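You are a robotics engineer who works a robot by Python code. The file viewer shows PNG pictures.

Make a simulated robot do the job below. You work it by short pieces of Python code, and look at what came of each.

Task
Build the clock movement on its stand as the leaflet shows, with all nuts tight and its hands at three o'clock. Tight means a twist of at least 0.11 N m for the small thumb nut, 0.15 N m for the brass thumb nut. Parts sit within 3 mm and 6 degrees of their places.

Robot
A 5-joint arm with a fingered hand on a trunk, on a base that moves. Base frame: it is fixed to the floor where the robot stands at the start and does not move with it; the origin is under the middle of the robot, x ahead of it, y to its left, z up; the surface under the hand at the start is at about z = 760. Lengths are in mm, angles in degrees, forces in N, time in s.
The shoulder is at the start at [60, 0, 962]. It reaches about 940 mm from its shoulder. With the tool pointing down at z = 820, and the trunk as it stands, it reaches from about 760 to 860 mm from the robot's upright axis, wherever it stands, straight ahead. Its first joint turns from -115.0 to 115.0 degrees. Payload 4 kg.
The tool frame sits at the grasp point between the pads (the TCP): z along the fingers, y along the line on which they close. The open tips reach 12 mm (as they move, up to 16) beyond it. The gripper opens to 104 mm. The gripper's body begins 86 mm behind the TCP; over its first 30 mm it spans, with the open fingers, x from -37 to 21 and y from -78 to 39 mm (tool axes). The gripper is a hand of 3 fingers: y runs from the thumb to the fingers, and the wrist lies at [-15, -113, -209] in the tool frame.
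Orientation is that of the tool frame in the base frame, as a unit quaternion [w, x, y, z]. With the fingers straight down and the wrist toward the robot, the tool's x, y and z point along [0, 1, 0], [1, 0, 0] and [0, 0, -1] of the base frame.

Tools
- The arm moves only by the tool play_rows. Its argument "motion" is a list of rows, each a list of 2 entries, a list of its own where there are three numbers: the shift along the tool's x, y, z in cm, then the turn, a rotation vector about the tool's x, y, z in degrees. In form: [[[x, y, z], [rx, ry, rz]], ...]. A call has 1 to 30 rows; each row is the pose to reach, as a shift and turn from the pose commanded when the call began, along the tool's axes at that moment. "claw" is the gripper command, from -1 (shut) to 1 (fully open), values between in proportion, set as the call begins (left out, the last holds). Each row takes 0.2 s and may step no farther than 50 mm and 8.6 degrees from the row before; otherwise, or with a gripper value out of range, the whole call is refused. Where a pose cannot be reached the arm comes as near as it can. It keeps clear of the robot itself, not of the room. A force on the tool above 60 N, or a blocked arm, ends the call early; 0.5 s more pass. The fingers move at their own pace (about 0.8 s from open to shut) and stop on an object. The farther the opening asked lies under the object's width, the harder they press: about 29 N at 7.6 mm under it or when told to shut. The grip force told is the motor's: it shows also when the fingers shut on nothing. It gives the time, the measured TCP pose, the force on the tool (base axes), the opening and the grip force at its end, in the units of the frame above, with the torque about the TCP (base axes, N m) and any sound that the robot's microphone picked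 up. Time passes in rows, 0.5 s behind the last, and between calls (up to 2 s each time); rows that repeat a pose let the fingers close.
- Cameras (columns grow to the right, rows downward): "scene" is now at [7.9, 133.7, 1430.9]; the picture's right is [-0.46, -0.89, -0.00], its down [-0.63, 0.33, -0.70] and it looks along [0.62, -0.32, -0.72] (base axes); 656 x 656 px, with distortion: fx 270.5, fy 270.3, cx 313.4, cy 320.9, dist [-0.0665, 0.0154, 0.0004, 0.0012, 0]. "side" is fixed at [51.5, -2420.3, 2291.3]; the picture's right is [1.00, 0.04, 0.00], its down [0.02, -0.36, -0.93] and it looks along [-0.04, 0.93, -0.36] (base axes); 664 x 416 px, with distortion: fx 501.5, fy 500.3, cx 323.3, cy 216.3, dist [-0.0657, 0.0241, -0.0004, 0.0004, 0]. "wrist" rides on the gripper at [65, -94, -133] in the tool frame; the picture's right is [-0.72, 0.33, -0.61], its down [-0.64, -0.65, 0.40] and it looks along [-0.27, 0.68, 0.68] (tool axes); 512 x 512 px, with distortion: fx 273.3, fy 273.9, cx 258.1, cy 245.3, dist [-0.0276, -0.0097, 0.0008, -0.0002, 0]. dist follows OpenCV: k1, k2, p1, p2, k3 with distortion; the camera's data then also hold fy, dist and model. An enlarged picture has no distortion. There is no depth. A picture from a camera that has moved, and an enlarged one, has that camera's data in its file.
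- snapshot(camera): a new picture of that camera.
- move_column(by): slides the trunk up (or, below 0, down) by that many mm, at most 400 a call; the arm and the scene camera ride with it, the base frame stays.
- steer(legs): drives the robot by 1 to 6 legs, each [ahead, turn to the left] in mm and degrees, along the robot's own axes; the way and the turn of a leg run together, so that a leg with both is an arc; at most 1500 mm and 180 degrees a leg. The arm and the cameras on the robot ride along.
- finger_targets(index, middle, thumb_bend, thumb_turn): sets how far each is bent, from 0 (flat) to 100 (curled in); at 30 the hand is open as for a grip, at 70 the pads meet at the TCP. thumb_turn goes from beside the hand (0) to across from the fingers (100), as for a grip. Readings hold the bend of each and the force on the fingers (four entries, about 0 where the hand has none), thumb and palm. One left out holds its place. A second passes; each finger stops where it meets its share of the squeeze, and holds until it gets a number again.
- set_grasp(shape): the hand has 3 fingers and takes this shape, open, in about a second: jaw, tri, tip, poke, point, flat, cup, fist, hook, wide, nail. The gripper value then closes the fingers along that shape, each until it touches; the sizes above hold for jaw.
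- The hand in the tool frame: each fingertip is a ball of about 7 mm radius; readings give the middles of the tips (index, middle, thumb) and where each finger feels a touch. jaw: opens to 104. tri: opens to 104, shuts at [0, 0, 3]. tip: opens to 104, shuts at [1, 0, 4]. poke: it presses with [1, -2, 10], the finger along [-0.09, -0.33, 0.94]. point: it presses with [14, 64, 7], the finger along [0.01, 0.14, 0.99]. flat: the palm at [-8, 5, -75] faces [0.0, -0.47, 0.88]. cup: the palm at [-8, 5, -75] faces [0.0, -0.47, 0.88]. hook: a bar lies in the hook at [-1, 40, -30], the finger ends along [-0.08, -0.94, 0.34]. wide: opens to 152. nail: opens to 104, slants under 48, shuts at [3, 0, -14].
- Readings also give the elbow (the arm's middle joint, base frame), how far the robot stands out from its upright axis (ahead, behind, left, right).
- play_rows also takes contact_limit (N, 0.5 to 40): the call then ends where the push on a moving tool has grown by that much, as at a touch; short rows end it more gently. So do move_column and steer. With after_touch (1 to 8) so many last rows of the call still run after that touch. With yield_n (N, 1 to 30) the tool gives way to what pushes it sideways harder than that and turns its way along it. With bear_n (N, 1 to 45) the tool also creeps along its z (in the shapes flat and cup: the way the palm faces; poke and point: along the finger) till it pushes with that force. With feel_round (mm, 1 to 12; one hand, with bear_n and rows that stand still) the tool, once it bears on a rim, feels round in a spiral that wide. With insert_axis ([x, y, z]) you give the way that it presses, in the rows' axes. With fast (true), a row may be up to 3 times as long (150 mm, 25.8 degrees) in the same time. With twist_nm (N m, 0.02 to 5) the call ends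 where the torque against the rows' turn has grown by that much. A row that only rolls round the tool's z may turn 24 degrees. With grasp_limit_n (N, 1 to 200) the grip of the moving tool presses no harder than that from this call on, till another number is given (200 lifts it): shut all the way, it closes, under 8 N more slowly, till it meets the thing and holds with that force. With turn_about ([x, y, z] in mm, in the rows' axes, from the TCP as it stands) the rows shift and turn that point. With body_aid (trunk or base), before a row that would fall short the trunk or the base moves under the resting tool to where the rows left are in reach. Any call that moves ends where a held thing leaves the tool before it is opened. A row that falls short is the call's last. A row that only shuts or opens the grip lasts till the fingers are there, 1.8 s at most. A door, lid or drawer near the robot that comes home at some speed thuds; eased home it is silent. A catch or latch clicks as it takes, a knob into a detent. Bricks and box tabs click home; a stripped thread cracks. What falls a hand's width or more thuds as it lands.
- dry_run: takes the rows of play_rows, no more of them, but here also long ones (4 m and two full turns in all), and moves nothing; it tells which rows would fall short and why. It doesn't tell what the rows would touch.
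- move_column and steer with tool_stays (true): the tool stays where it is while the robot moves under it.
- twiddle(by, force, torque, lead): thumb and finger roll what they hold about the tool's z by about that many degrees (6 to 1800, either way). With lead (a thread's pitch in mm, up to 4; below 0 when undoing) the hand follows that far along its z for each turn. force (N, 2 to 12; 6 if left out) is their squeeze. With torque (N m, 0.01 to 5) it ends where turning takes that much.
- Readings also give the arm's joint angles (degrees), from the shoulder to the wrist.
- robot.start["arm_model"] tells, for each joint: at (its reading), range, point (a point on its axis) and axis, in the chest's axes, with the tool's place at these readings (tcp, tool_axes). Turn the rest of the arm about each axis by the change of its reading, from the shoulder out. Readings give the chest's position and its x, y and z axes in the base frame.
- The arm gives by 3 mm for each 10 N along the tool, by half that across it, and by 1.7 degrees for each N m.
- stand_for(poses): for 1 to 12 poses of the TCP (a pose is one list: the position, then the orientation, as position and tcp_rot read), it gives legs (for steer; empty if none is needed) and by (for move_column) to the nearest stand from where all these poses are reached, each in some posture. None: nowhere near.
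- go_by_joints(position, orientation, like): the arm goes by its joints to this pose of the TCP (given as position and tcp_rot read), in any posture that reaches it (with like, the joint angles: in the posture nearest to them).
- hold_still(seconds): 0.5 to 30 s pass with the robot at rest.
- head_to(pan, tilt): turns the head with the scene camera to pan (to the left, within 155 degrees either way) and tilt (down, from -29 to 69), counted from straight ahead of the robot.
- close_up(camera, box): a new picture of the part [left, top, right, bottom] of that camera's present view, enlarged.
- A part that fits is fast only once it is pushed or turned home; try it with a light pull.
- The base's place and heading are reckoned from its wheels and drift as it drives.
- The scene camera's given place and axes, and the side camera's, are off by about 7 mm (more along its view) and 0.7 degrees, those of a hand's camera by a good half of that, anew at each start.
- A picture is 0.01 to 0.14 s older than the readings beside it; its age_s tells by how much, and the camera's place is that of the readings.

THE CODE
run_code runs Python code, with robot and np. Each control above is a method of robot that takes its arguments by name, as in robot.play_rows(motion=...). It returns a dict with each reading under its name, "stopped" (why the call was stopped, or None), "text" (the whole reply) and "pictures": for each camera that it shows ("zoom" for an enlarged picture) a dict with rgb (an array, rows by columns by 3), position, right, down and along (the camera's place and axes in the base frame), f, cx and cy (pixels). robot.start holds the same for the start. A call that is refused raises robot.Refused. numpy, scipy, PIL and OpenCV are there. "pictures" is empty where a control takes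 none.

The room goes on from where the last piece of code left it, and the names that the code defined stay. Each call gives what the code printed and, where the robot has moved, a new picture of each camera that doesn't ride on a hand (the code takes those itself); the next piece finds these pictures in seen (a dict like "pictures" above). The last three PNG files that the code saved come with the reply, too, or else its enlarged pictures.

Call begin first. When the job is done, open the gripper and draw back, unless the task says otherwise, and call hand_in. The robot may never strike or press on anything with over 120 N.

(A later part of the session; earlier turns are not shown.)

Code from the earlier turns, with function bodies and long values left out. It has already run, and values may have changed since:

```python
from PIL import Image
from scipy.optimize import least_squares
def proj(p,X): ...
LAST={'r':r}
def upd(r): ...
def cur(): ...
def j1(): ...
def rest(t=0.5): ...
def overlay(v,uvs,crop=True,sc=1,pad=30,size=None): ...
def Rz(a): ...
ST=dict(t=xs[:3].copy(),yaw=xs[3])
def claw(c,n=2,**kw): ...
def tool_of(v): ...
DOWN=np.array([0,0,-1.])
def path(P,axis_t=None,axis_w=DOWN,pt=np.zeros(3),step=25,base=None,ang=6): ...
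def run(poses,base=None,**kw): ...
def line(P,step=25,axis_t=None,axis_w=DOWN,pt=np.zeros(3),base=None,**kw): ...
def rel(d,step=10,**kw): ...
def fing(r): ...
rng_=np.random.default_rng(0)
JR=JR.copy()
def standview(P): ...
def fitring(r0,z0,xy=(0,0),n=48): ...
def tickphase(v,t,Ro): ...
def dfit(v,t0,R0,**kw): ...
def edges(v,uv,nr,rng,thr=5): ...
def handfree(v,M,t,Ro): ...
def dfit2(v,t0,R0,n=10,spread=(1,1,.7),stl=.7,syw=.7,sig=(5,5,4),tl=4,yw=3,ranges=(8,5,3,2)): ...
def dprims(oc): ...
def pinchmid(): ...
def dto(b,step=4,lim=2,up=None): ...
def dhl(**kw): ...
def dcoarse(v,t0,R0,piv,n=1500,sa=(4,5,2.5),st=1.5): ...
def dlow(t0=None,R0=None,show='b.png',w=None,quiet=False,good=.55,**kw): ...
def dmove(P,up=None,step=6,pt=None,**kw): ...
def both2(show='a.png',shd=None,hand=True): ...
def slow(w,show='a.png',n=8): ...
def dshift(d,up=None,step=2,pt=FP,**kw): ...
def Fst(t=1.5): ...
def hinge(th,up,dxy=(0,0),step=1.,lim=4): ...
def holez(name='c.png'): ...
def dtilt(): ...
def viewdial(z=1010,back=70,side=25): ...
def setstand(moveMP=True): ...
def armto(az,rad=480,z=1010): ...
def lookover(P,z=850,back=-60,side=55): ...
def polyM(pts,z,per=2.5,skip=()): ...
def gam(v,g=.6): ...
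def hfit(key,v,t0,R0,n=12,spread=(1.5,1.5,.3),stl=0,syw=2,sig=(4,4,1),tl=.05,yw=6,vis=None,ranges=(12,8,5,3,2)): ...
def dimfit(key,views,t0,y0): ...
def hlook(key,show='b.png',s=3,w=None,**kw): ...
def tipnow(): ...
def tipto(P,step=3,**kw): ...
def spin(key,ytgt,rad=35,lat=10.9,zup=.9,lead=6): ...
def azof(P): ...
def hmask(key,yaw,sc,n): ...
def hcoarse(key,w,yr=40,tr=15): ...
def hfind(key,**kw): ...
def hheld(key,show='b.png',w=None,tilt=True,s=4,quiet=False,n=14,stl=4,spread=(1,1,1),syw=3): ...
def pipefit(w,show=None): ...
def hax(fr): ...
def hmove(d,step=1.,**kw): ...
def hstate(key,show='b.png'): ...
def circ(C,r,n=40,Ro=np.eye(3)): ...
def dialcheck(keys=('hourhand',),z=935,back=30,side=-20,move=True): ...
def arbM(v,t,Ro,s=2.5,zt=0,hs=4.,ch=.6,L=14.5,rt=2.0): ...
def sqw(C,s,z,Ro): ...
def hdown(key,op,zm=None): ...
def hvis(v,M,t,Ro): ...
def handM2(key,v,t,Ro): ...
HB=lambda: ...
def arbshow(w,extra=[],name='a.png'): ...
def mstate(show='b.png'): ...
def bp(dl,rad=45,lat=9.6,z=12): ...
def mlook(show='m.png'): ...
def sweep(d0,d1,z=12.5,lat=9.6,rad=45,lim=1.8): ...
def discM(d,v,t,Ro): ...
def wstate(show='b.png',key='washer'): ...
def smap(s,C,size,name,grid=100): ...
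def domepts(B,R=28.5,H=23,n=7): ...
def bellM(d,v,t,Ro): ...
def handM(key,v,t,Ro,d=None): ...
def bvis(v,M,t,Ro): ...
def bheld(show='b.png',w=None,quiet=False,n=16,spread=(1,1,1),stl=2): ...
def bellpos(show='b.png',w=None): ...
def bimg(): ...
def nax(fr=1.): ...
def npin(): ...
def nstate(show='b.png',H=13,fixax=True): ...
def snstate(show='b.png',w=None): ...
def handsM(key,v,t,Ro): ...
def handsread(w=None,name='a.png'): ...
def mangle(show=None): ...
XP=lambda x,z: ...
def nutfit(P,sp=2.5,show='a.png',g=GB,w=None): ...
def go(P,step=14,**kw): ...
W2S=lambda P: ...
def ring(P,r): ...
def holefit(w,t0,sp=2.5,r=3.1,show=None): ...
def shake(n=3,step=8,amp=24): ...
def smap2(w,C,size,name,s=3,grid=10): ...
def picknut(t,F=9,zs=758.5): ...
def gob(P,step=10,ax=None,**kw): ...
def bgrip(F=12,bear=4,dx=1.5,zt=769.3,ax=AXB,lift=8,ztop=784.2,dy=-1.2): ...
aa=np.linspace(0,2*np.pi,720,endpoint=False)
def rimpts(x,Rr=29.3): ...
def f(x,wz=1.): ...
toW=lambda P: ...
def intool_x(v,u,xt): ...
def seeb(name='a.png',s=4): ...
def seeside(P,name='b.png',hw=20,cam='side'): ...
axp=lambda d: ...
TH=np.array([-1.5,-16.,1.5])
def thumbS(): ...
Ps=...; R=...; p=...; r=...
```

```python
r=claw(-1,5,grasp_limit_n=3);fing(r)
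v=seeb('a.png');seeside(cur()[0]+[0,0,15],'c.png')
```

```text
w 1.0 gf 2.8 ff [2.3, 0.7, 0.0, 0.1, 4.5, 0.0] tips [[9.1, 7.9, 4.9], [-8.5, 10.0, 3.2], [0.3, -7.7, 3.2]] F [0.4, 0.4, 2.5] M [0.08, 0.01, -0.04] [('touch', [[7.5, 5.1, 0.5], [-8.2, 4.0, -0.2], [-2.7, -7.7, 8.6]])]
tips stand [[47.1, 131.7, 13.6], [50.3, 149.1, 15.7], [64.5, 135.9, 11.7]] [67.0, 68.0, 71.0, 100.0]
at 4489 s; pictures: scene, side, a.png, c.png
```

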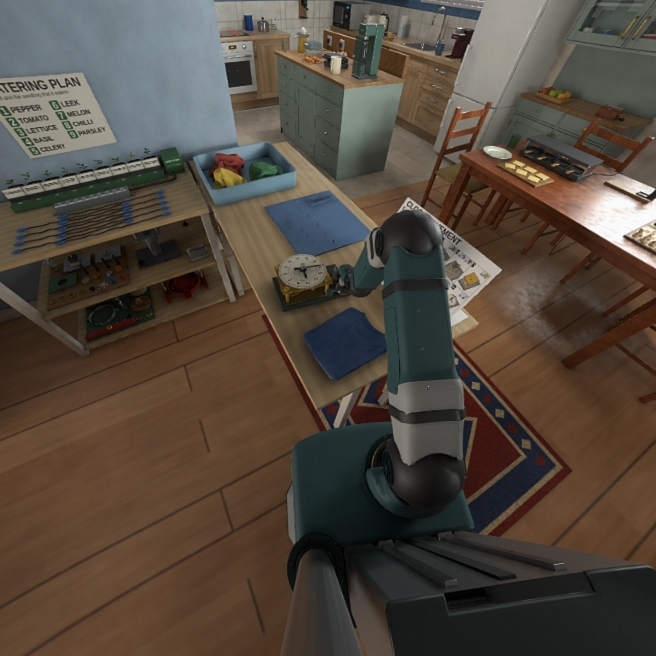

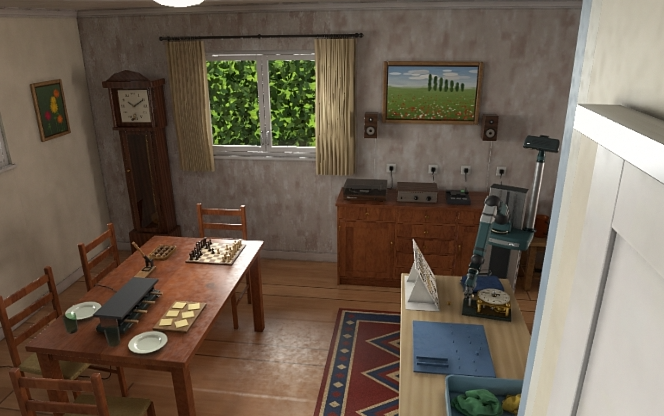

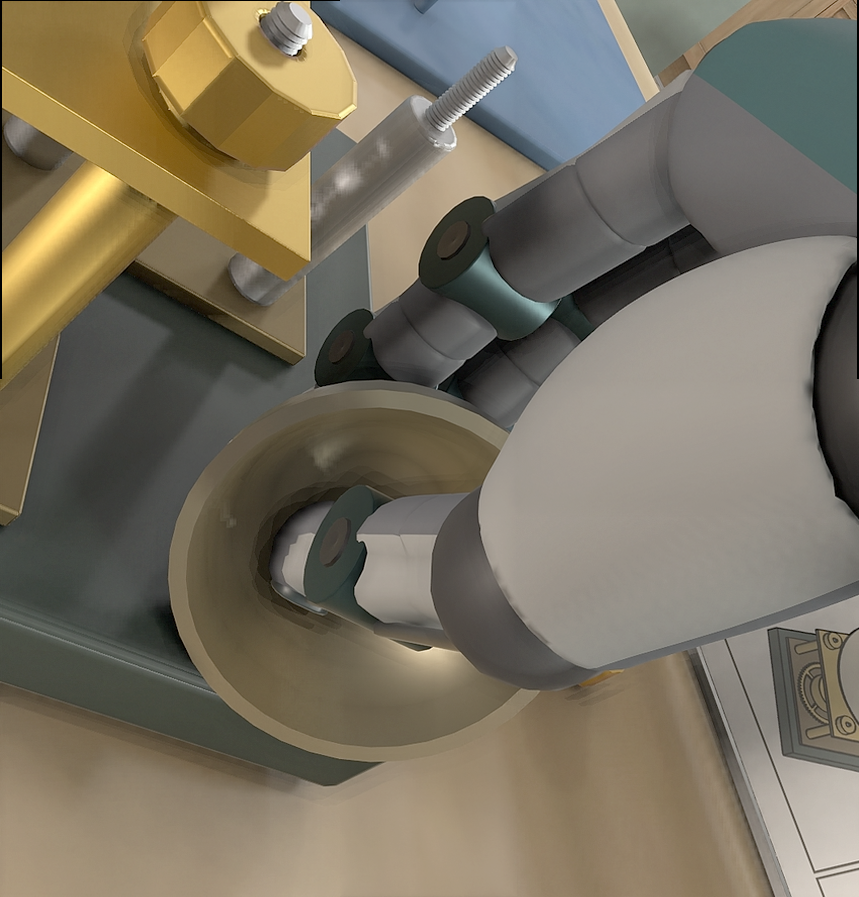

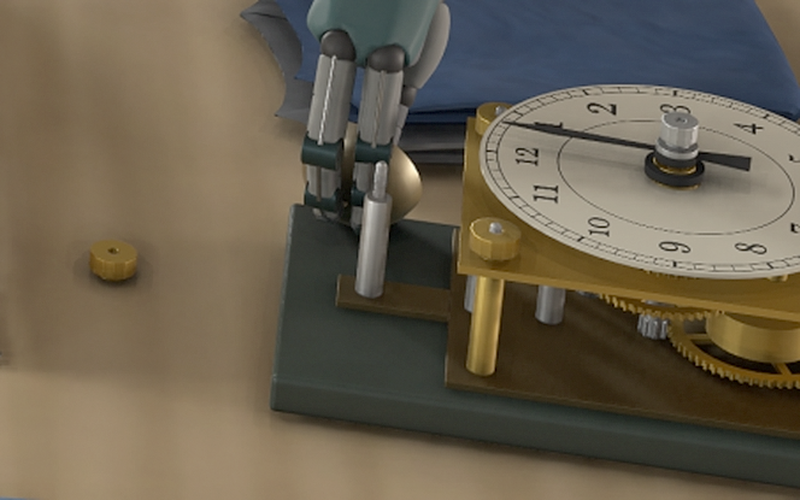

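```python
r=rel([0,0,2],step=1,claw=-1,grasp_limit_n=7);fing(r)
r=rel([0,0,7],step=1);fing(r)
v=seeb('a.png')
if r['grip_force']>3 and max(r['finger forces'][:2])>1:
    r=rel([0,0,7],step=1);fing(r)
    v=seeb('b.png')
seeside(cur()[0]+[0,0,5],'c.png')
```

```text
w 0.1 gf 5.0 ff [2.6, 1.9, 0.1, 0.1, 4.6, 0.0] tips [[9.3, 7.6, 3.8], [-8.6, 8.8, 4.3], [0.1, -5.2, 2.6]] F [-1.6, 0.4, 0.3] M [0.05, -0.03, -0.01] [('touch', [[7.5, 5.1, 0.2], [-8.7, 4.7, 1.4], [0.0, -1.4, 6.2]])]
  w 1.0 gf 6.9 ff [2.3, 2.2, 0.0, 0.0, 4.3, 0.1] tips [[9.3, 7.6, 3.8], [-8.5, 8.9, 3.2], [0.3, -5.9, 2.3]] F [0.2, -0.3, -1.9] M [-0.01, 0.01, 0.0] [('touch', [[7.8, 4.1, 0.8], [-9.4, 2.7, 0.7], [-0.6, 0.1, 3.7]])]
tips stand [[46.8, 131.5, 21.7], [50.6, 148.9, 22.6], [62.2, 136.4, 20.0]] [69.0, 70.0, 71.0, 100.0]
  w 0.0 gf 6.4 ff [2.6, 2.7, 0.0, 0.0, 5.4, 0.0] tips [[9.0, 6.9, 5.1], [-8.5, 8.9, 3.2], [-0.7, -5.2, 2.3]] F [0.1, -0.5, -0.9] M [-0.02, -0.02, -0.02] [('touch', [[7.4, 5.1, 1.3], [-8.5, 3.8, 1.2], [-0.1, -0.5, 3.8]])]
tips stand [[48.1, 130.6, 28.9], [51.5, 147.9, 31.2], [62.7, 136.6, 28.8]] [69.0, 70.0, 70.0, 100.0]
at 4494 s; pictures: scene, side, a.png, b.png, c.png
```

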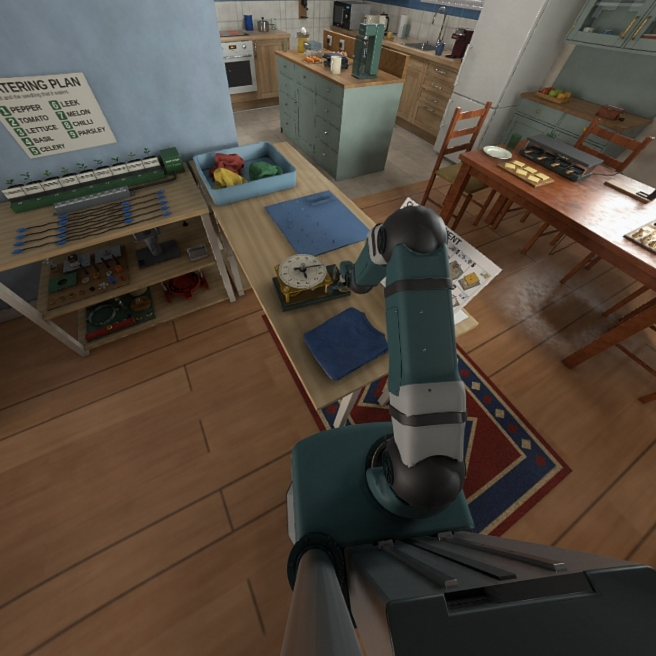

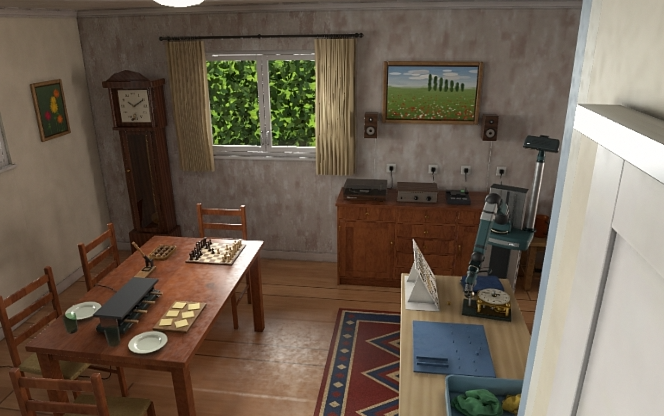

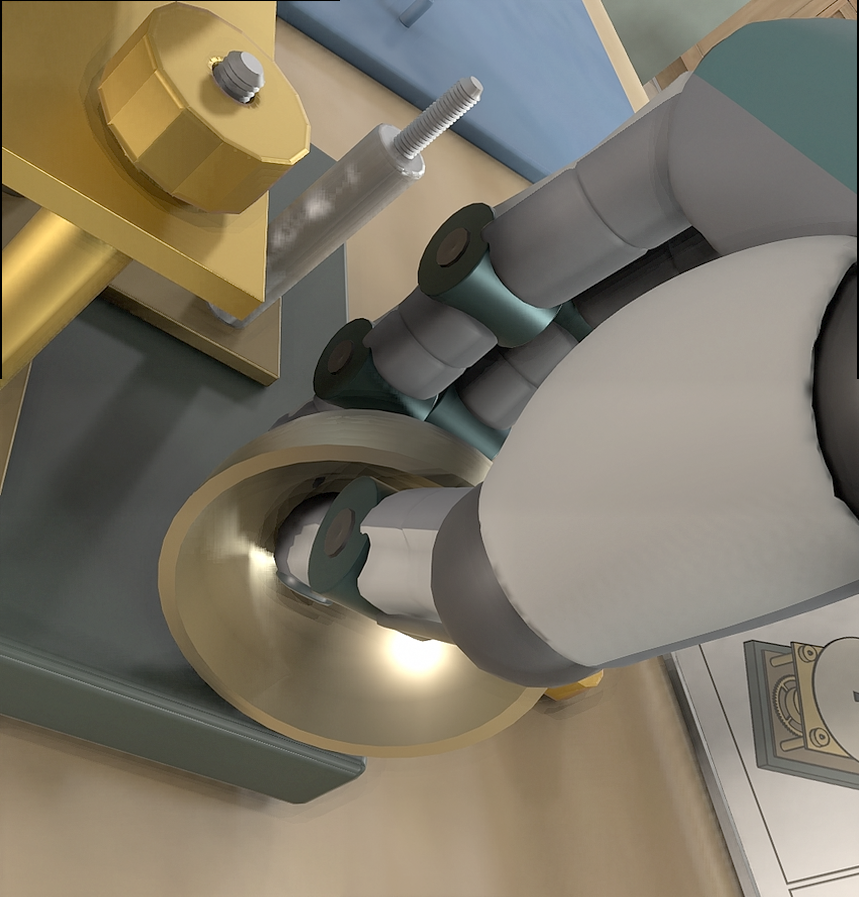

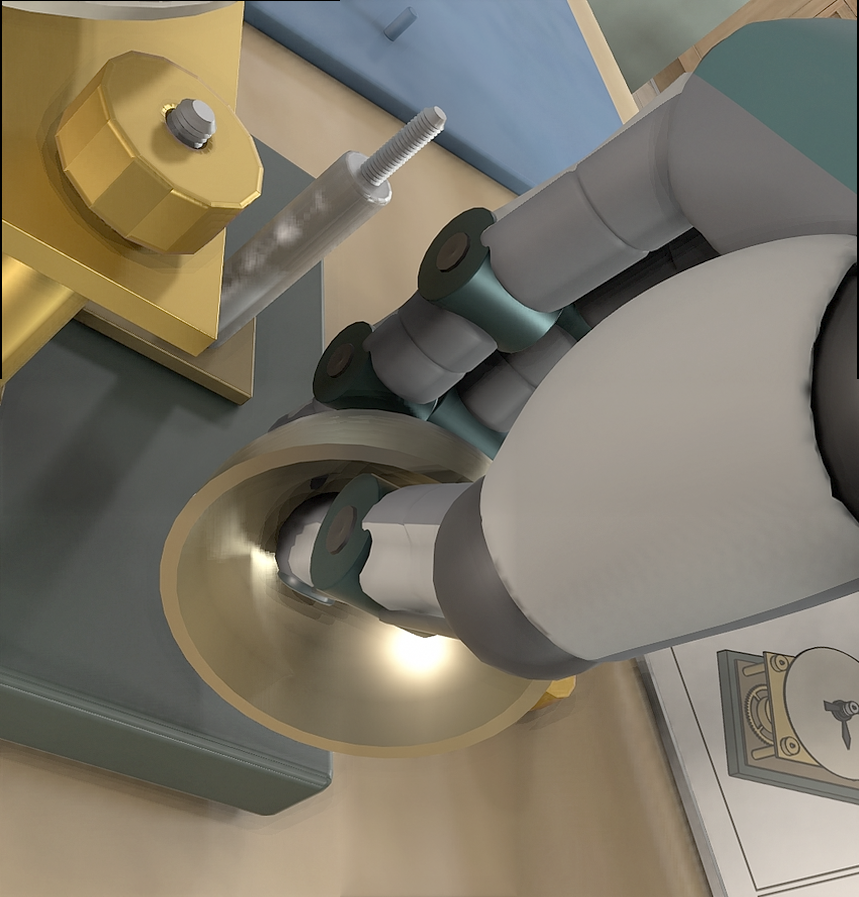

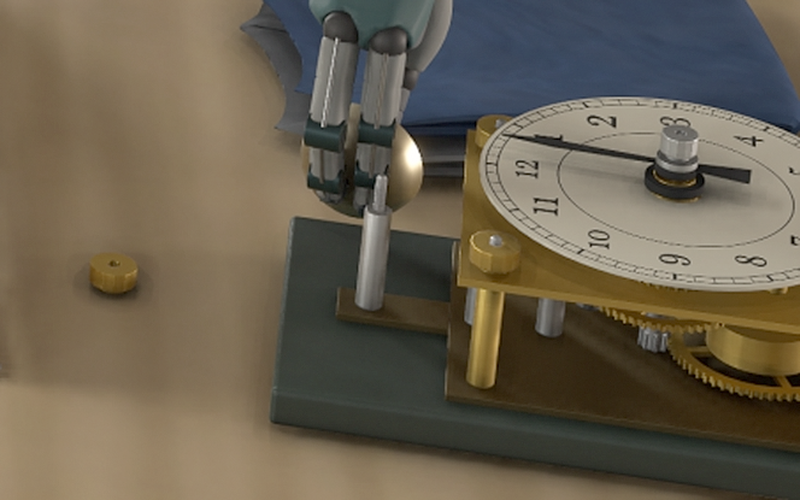

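```python
def rimfit(v,U,name='a.png',n0=(0,1,0),c0=(0,-15,-3)):
    """rim circle in the tool frame; n points to the crown, opening toward the camera"""
    p,R=tool_of(v);U=np.array(U,float);cam=R.T@(v['position']-p);n0=np.array(n0,float);n0/=np.linalg.norm(n0)
    def geo(x):
        n=n0+x[3]*np.array([1.,0,0])+x[4]*np.cross(n0,[1.,0,0]);n/=np.linalg.norm(n);e1=np.cross(n,[.0,.3,1.]) if abs(n[2])<.8 else np.cross(n,[0,1.,0]);e1/=np.linalg.norm(e1);e2=np.cross(n,e1)
        return x[:3]+29.3*(np.outer(np.cos(aa),e1)+np.outer(np.sin(aa),e2)),n
    def f(x):
        P,n=geo(x);uv=proj(v,p+P@R.T);D=uv[None]-U[:,None];i=np.linalg.norm(D,axis=2).argmin(1)
        tg=uv[(i+1)%720]-uv[i-1];tg/=np.linalg.norm(tg,axis=1)[:,None];return np.cross(D[np.arange(len(U)),i],tg)
    res=[]
    for k in range(25):
        s=least_squares(f,np.r_[c0,0,0]+rng_.normal(size=5)*[3,3,3,.2,.2],x_scale=[1,1,1,.03,.03],max_nfev=60);P,n=geo(s.x);res.append((round(s.cost,1),s.x[:3].round(1),n.round(3),P))
    res.sort(key=lambda c:c[0]);seen_=[]
    for c in res:
        if all(np.abs(c[2]-d[2]).max()>.05 for d in seen_): seen_.append(c)
    for c in seen_[:3]: print(c[:3])
    Image.fromarray(overlay(v,[proj(v,p+c[3][::10]@R.T) for c in seen_[:2]],crop=False)).save(name);return seen_
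RF=rimfit(v,[(161,580),(171,527),(200,486),(260,455),(350,444),(440,463),(170,635),(205,690),(280,738),(385,758),(470,745),(530,710)])
print(LAST['r']['joint angles'],JR)
```

```text
(np.float64(15.8), array([ -3.7, -17.9,  -4.6]), array([-0.05,  0.94,  0.33]))
[1.7, 50.1, 0.0, 102.6, 0.0, -23.0, 1.4] [[-112.   112. ]
 [ -18.   155. ]
 [   2.   147. ]
 [-115.   115. ]
 [-173.5  173.5]]
at 4494 s; pictures: a.png
```

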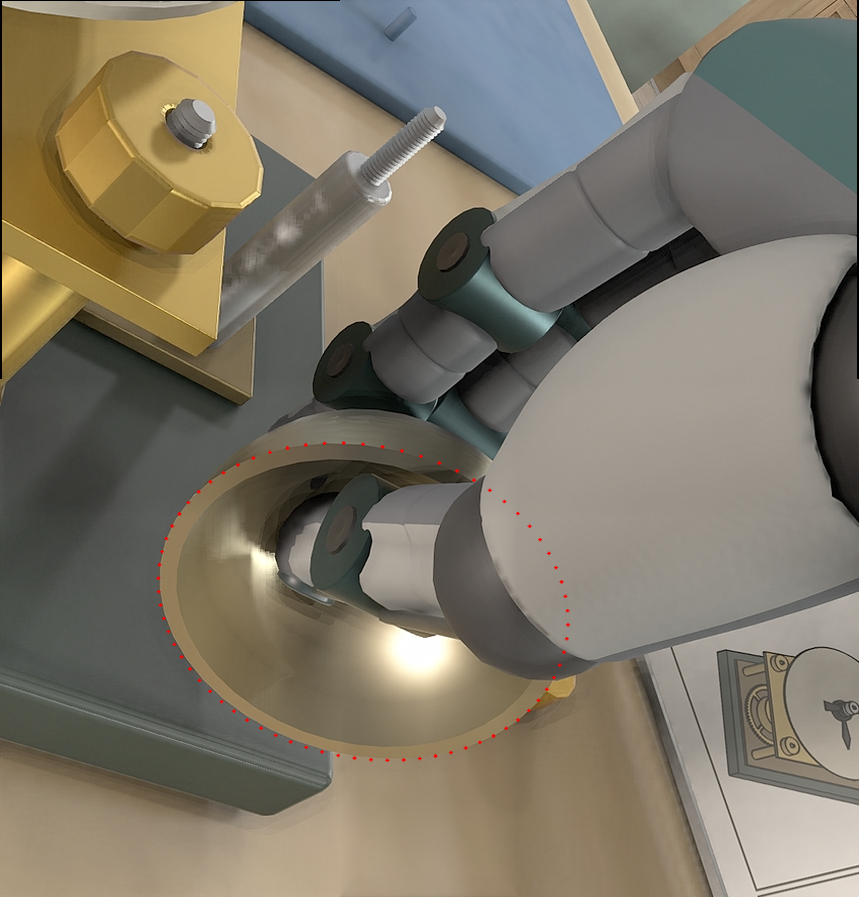

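```python
cB,nB,PB=RF[0][1],RF[0][2],RF[0][3]
def foot(phi): return PB[(PB@axp(phi)).argmax()]
FT=foot(48);p,R=cur();print(FT,W2S(p+R@FT))
ps=path(toW([37.5,137,5]),axp(48),DOWN,FT,step=3,ang=2.2);print(len(ps))
pe,Re=ps[-1]
for nm,x in (('cam',[65,-94,-133]),('wrist',[-15,-113,-209]),('body',[0,-78,-86]),('tips',[0,8,4]),('PIP',[9,30,-25])): print(nm,W2S(pe+Re@np.array(x,float)).round(0),(pe+Re@np.array(x,float)).round(0))
print('axis',(Rz(ST['yaw']).T@Re@nB).round(2))
r=run(ps,claw=-1,grasp_limit_n=9,contact_limit=3);fing(r)
v=seeb('a.png');seeside(cur()[0]+[20,60,5],'b.png',hw=40);print(W2S(cur()[0]+cur()[1]@FT))
```

```text
[ -4.66 -27.63  23.04] [ 80.04 136.63   4.56]
17
cam [176.  30.  60.] [908. 176. 845.]
wrist [263.  91.  97.] [856. 268. 882.]
body [148. 105.  41.] [831. 155. 825.]
tips [ 27. 135.  44.] [789.  38. 829.]
PIP [ 31. 124.  80.] [800.  41. 865.]
axis [-0.84  0.26  0.48]
  w 0.2 gf 9.3 ff [3.5, 3.7, 0.1, 0.0, 8.0, 0.0] tips [[8.3, 5.8, 4.1], [-8.6, 8.1, 3.2], [-0.7, -5.2, 2.3]] F [0.5, 0.3, -1.0] M [0.0, 0.0, -0.01] [('touch', [[8.7, 3.8, 1.7], [-8.3, 2.8, 0.1], [-0.6, 0.2, 3.5]])]
tips stand [[26.1, 128.5, 41.2], [29.4, 145.1, 43.4], [36.7, 135.1, 34.2]] [70.0, 70.0, 70.0, 100.0]
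[ 36.53 139.03   4.08]
at 4498 s; pictures: scene, side, a.png, b.png
```

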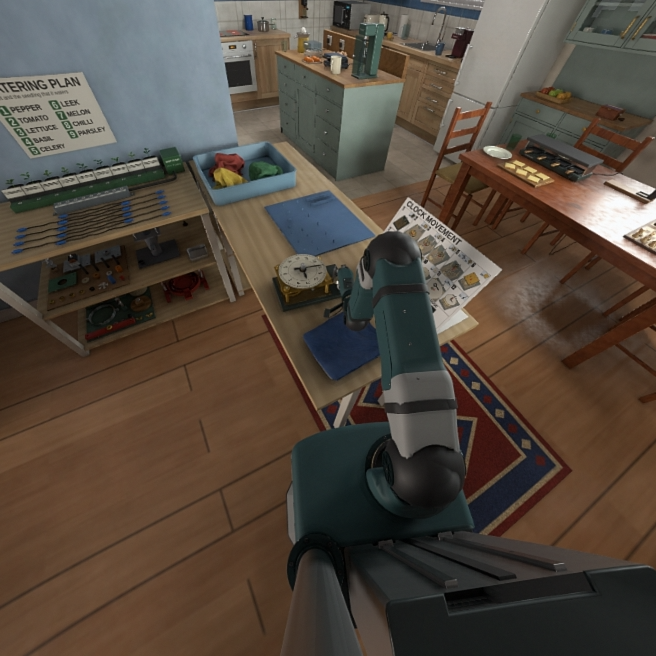

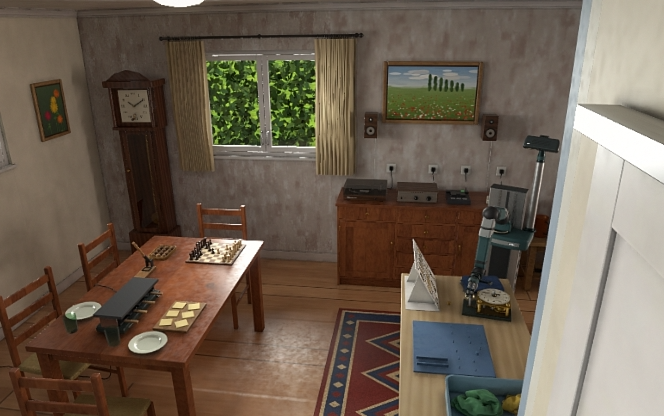

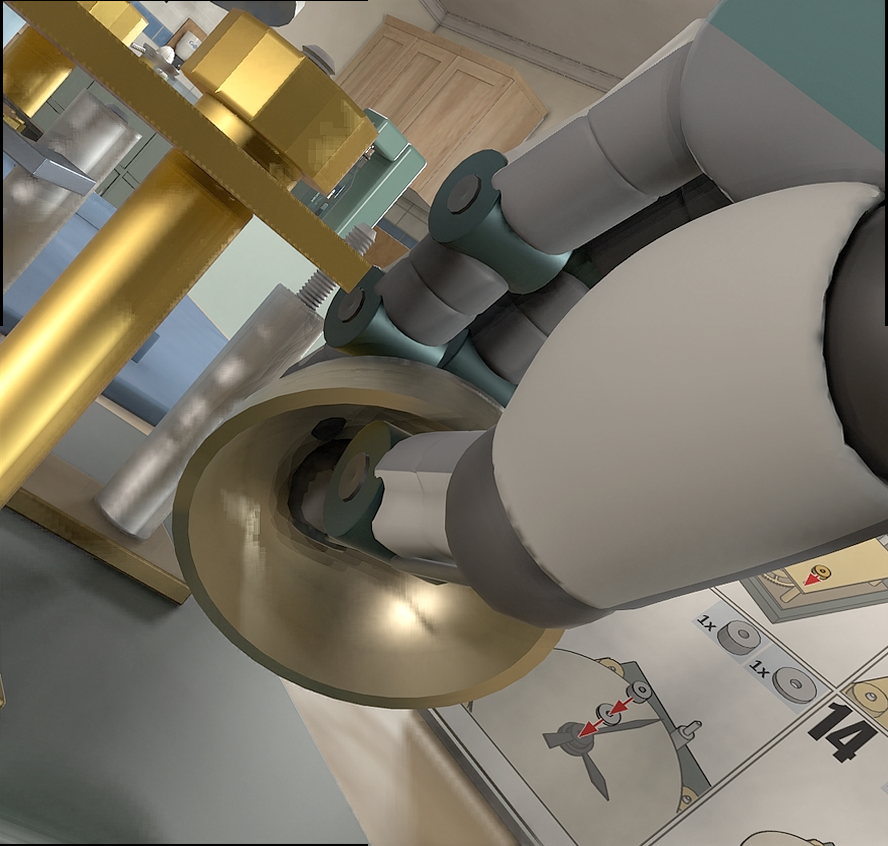

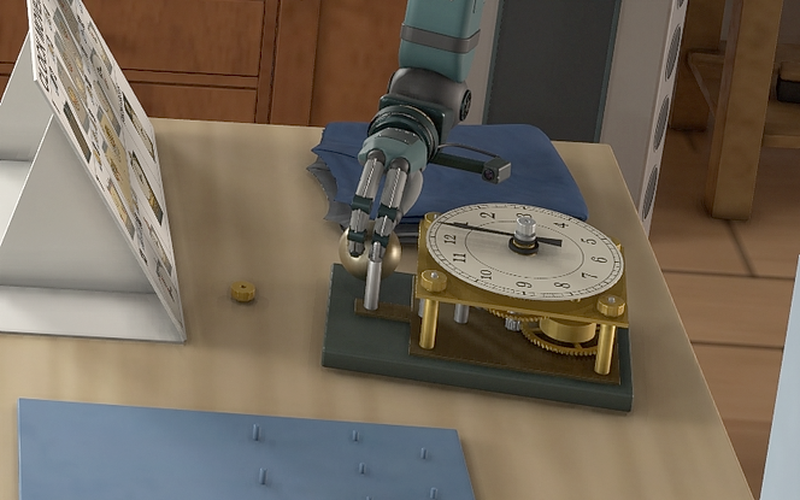

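```python
r=line(toW([37,137,1]),axis_t=axp(53),pt=FT,step=1.5,contact_limit=2.5);fing(r)
r=line(toW([37,137,-9]),axis_t=axp(53),pt=FT,step=.8,contact_limit=1.5);fing(r)
r=rest(.6);print(r['mean force'],W2S(cur()[0]+cur()[1]@FT))
v=seeb('a.png');seeside(cur()[0]+[20,60,5],'b.png',hw=30)
```

```text
w 0.2 gf 9.3 ff [3.5, 3.8, 0.0, 0.0, 8.0, 0.0] tips [[8.3, 5.8, 4.1], [-8.6, 8.1, 3.2], [-0.7, -5.2, 2.3]] F [0.3, -0.3, -1.1] M [-0.05, -0.01, -0.01] [('touch', [[7.9, 4.1, 2.5], [-8.4, 3.5, 1.0], [-1.7, -0.1, 3.5]])]
STOP: stopped in row 11: the force on the tool changed by as much as was asked; the commanded pose now lies on the row's line, as far along as the tool got
  w 0.1 gf 9.4 ff [3.6, 3.5, 0.0, 0.0, 6.0, 0.0] tips [[8.8, 4.2, 2.7], [-9.6, 6.5, 1.8], [-1.2, -3.9, 2.8]] F [-0.7, 0.0, 0.3] M [-0.01, 0.0, 0.0] [('touch', [[6.9, 4.3, 0.6], [-9.1, 2.5, 0.9], [-1.9, 0.5, 4.5]])]
[-0.05, -0.1, -0.04] [ 38.15 136.34  -5.19]
tips stand [[32.1, 124.1, 32.4], [35.9, 142.1, 34.7], [39.2, 132.6, 25.9]] [71.0, 71.0, 70.0, 100.0]
at 4502 s; pictures: scene, side, a.png, b.png
```

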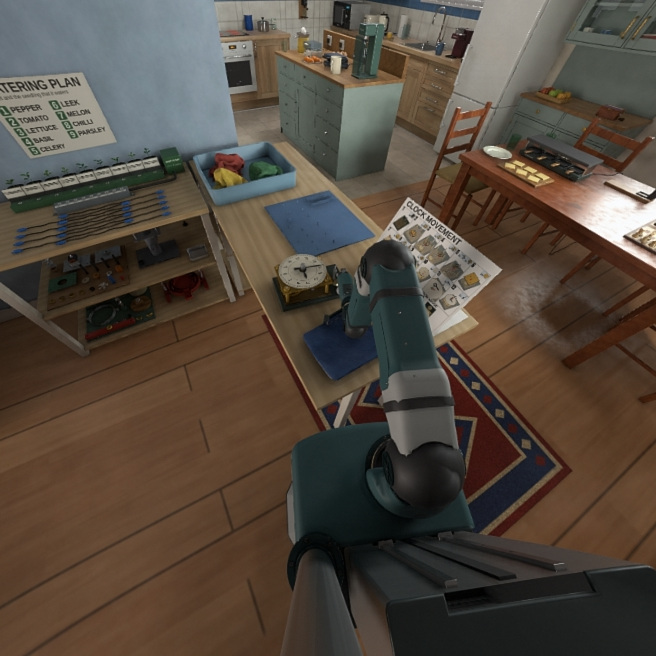

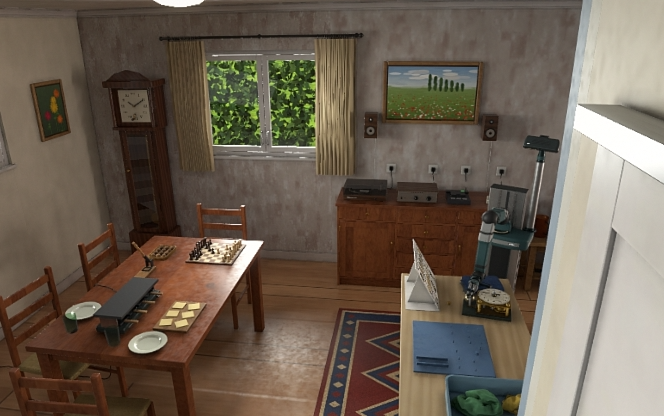

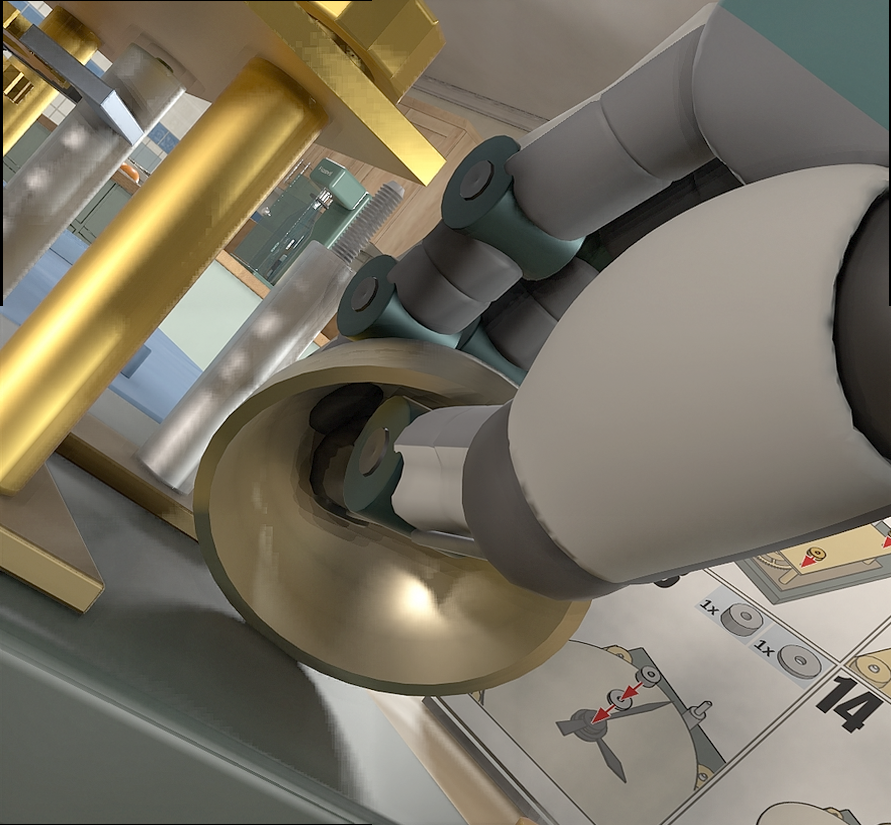

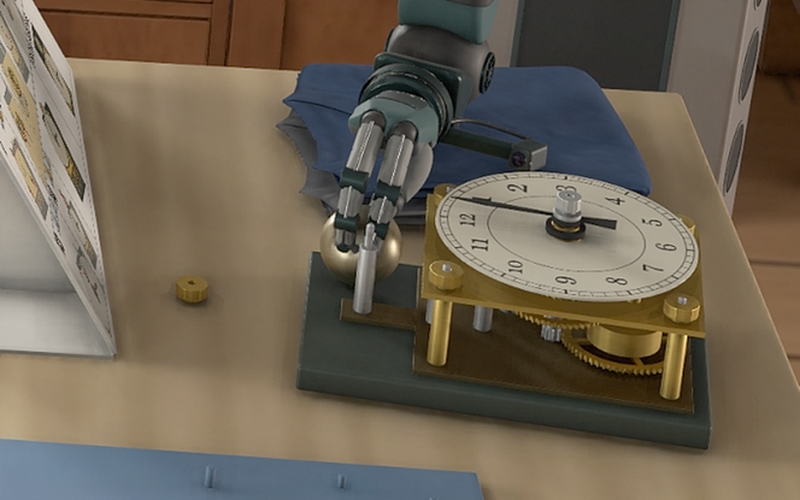

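```python
r=upd(robot.finger_targets(index=69,middle=69,thumb_bend=66));fing(r)
for b in (63,60):
    r=upd(robot.finger_targets(thumb_bend=b))
fing(r);v=seeb('a.png')
r=upd(robot.finger_targets(thumb_bend=57));r=upd(robot.finger_targets(thumb_bend=54.5));fing(r)
v=seeb('b.png');seeside(cur()[0]+[10,30,0],'c.png',hw=20)
```

```text
w 3.8 gf 1.2 ff [1.3, 0.3, 0.1, 0.0, 1.2, 0.1] tips [[9.1, 6.3, 4.3], [-9.3, 7.5, 2.5], [-1.1, -9.2, 2.6]] F [-0.4, -0.6, -0.2] M [-0.04, 0.01, -0.03] [('touch', [[8.2, 1.9, 1.9], None, [-1.2, -3.3, 5.2]])]
  w 13.5 gf 0.2 ff [0.0, 0.0, 0.0, 0.0, 0.2, 0.1] tips [[7.9, 6.6, 3.7], [-9.3, 7.5, 2.5], [-2.1, -21.2, 2.0]] F [-0.3, 0.0, -0.2] M [-0.03, 0.01, 0.01] []
tips stand [[30.2, 125.6, 33.7], [34.8, 142.2, 35.1], [50.2, 130.8, 12.5]] [70.0, 70.0, 62.0, 100.0]
  w 20.3 gf 0.5 ff [0.0, 0.0, 0.0, 0.0, 0.5, 0.0] tips [[7.9, 6.6, 3.7], [-9.3, 7.5, 2.5], [0.3, -27.5, 3.6]] F [0.7, -0.6, 0.8] M [-0.01, -0.02, 0.02] []
tips stand [[30.3, 125.6, 33.8], [34.9, 142.1, 35.2], [52.2, 127.8, 6.7]] [70.0, 70.0, 56.0, 100.0]
at 4508 s; pictures: scene, side, a.png, b.png, c.png
```

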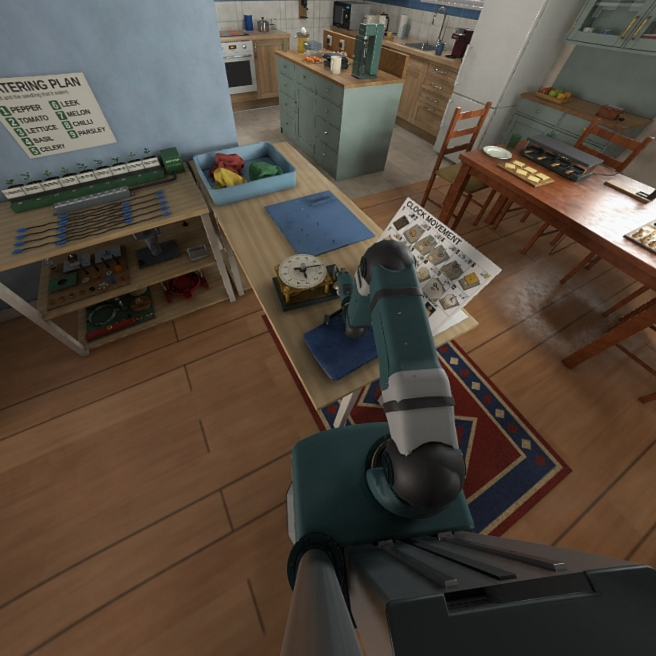

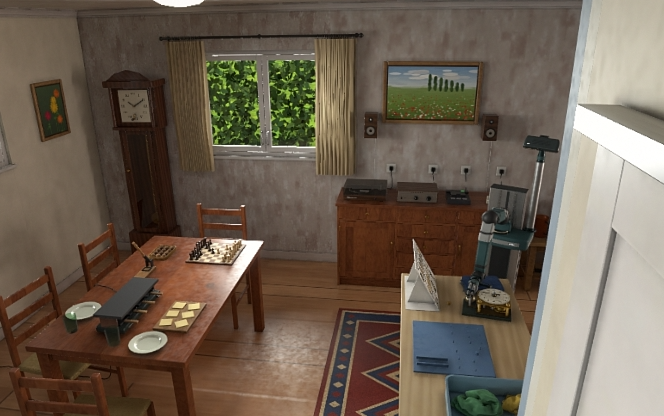

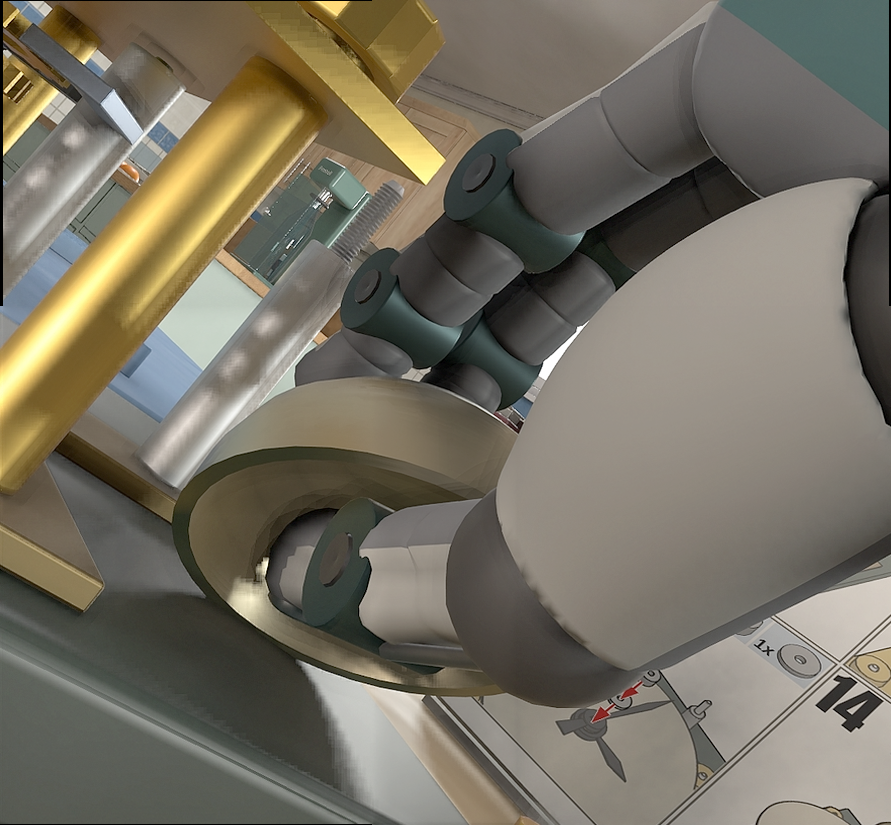

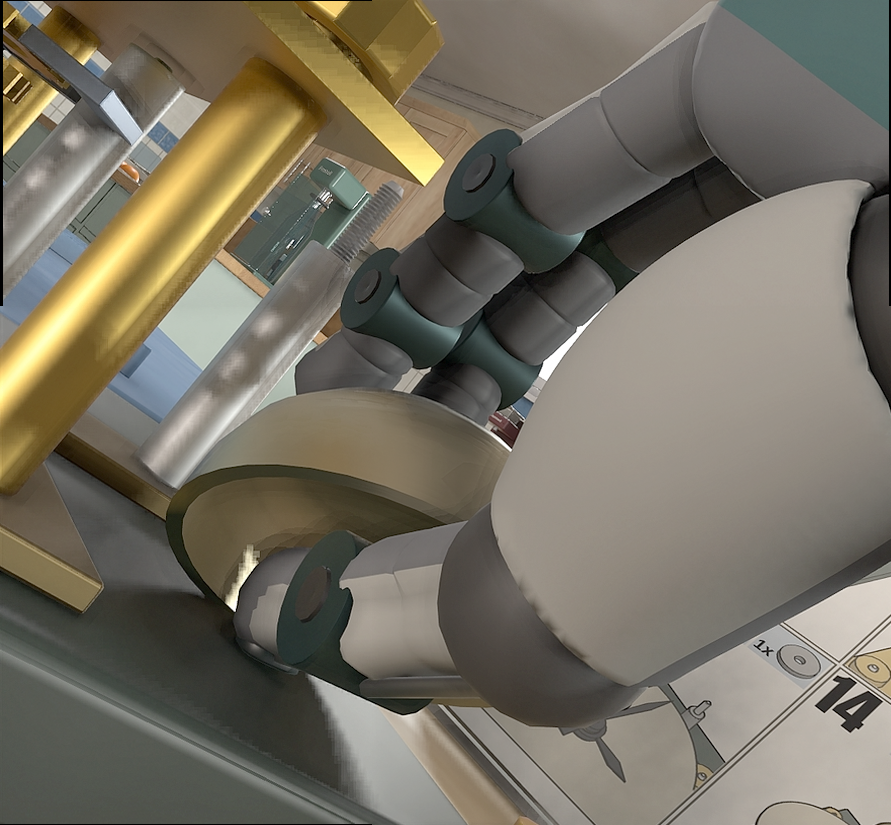

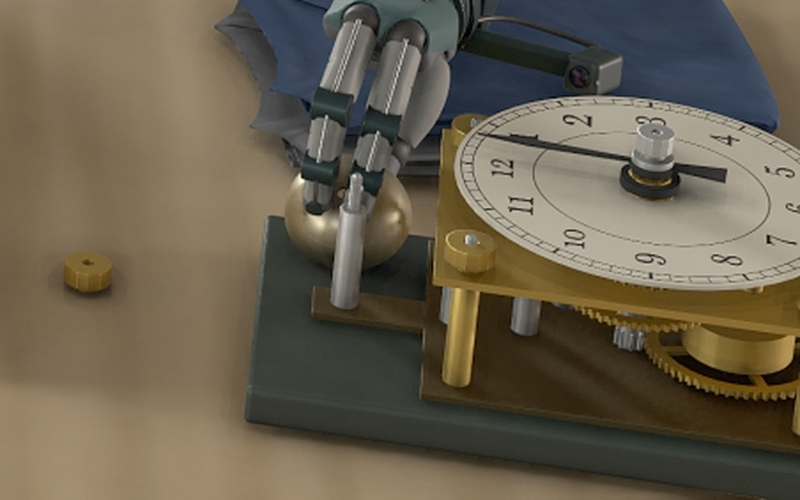

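```python
r=upd(robot.finger_targets(index=61,middle=61));fing(r)
TH=np.array(r['fingertips'][2]);print(thumbS())
r=line(toW([53,128,9.5]),axis_t=axp(51),pt=TH,step=1.,contact_limit=2.5)
r=line(toW([74,123.5,9]),axis_t=axp(31),pt=TH,step=1.5,contact_limit=2.5);fing(r)
v=seeb('a.png');seeside(cur()[0]+[10,30,0],'c.png',hw=20)
```

```text
w 31.4 gf 0.6 ff [0.1, 0.0, 0.0, 0.1, 0.2, 0.0] tips [[6.3, 17.5, 4.4], [-11.1, 19.1, 4.1], [-1.7, -27.6, 3.5]] F [0.0, -0.3, 0.7] M [-0.01, 0.03, 0.01] []
[ 52.61 129.77   6.53]
  w 32.5 gf 0.5 ff [0.0, 0.0, 0.0, 0.0, 0.2, 0.0] tips [[6.3, 17.5, 4.4], [-11.1, 19.1, 4.1], [-3.4, -29.8, 4.0]] F [-0.4, 0.0, -0.7] M [-0.01, -0.02, -0.02] []
tips stand [[33.7, 124.9, 32.0], [36.8, 142.0, 33.2], [75.5, 124.5, 7.9]] [61.0, 61.0, 57.0, 100.0]
at 4514 s; pictures: scene, side, a.png, c.png
```

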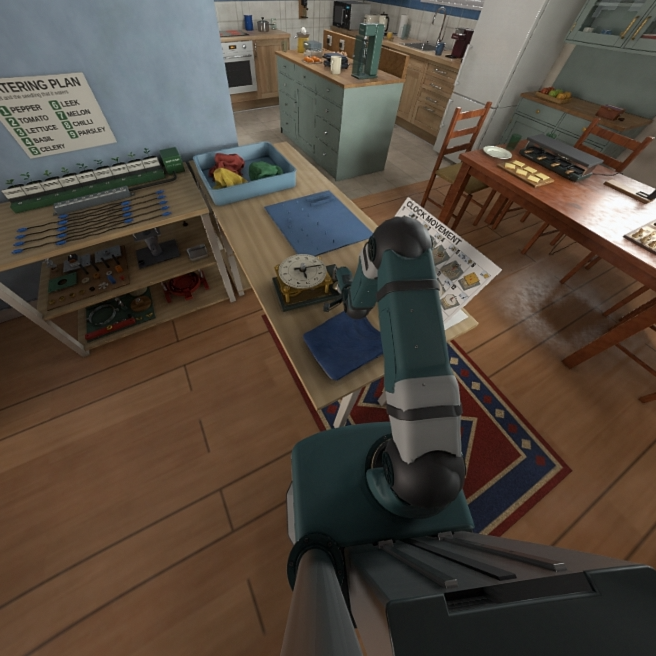

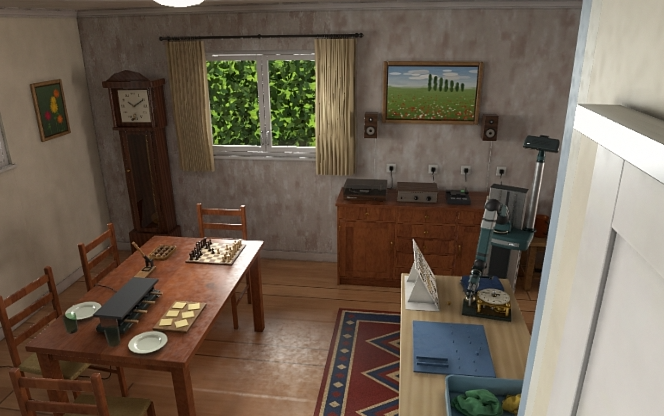

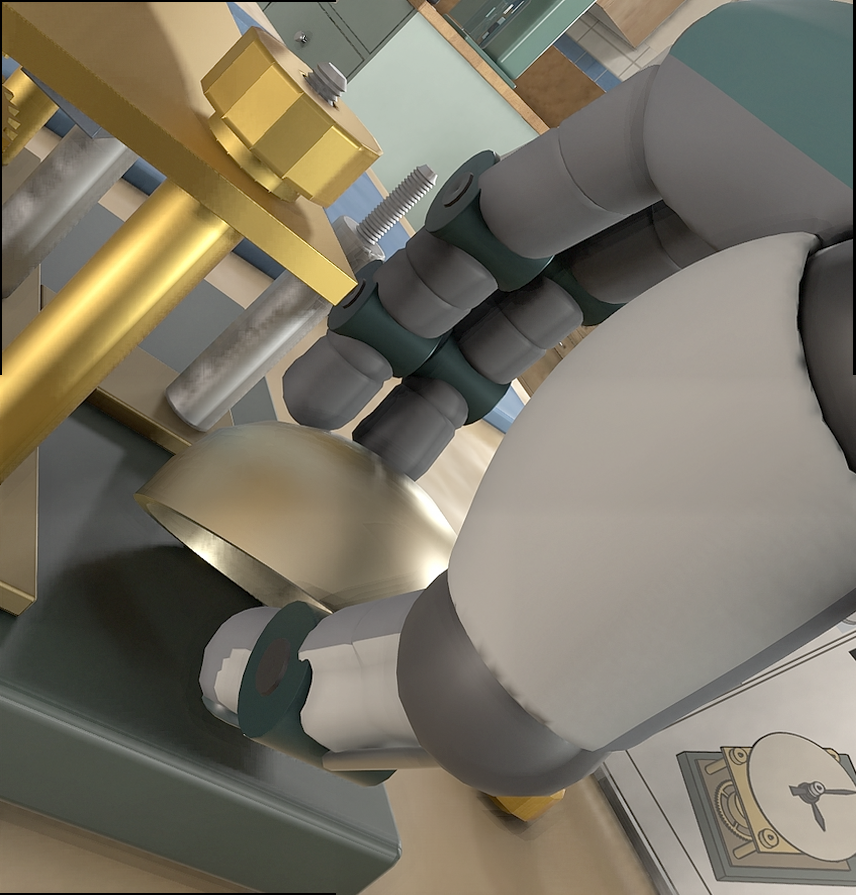

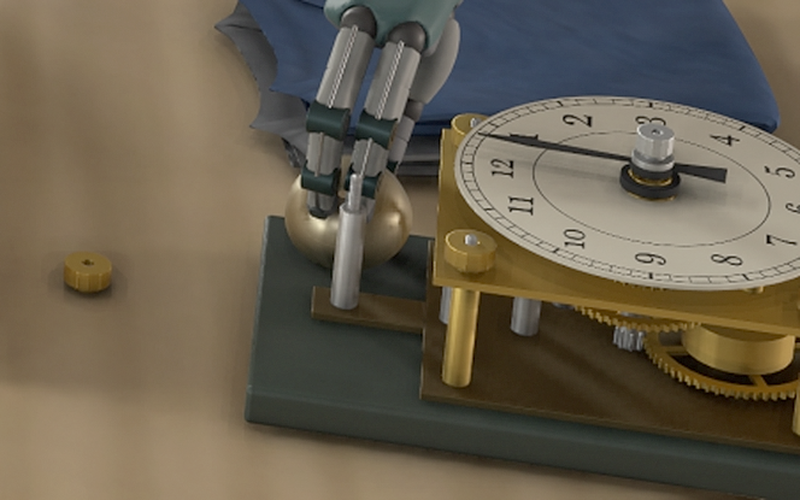

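```python
r=upd(robot.finger_targets(index=54,middle=54));fing(r)
TH=np.array(r['fingertips'][2])
r=line(toW([88,121,8]),axis_t=axp(28),pt=TH,step=1.2,contact_limit=2.5);fing(r)
v=seeb('a.png')
r=upd(robot.finger_targets(index=48,middle=48))
r=line(toW([96,119.5,3]),axis_t=axp(28),pt=TH,step=1.,contact_limit=2.5);fing(r)
v=seeb('b.png');seeside(cur()[0]+[10,30,0],'c.png',hw=20)
```

```text
w 41.8 gf 0.1 ff [0.0, 0.0, 0.0, 0.1, 0.2, 0.0] tips [[5.8, 26.6, 4.2], [-11.4, 28.1, 3.5], [-3.4, -29.8, 4.0]] F [-0.4, -0.2, -0.6] M [-0.05, -0.01, 0.03] []
  w 42.0 gf 0.0 ff [0.0, 0.1, 0.0, 0.0, 0.3, 0.0] tips [[5.8, 26.6, 4.2], [-11.4, 28.1, 3.5], [-3.4, -29.8, 4.0]] F [0.3, -0.2, 0.0] M [0.01, -0.03, 0.0] []
tips stand [[37.5, 125.7, 35.5], [40.9, 142.6, 36.8], [88.2, 122.0, 9.3]] [54.0, 54.0, 55.0, 100.0]
  w 49.4 gf 0.1 ff [0.0, 0.0, 0.0, 0.0, 0.0, 0.1] tips [[6.2, 36.6, 3.3], [-10.5, 35.0, 3.7], [-0.8, -28.7, 2.8]] F [-0.2, 0.1, -0.4] M [-0.02, 0.03, 0.02] []
tips stand [[37.6, 124.1, 34.1], [42.9, 139.9, 32.9], [95.4, 116.4, 3.9]] [48.0, 48.0, 54.0, 100.0]
at 4521 s; pictures: scene, side, a.png, b.png, c.png
```

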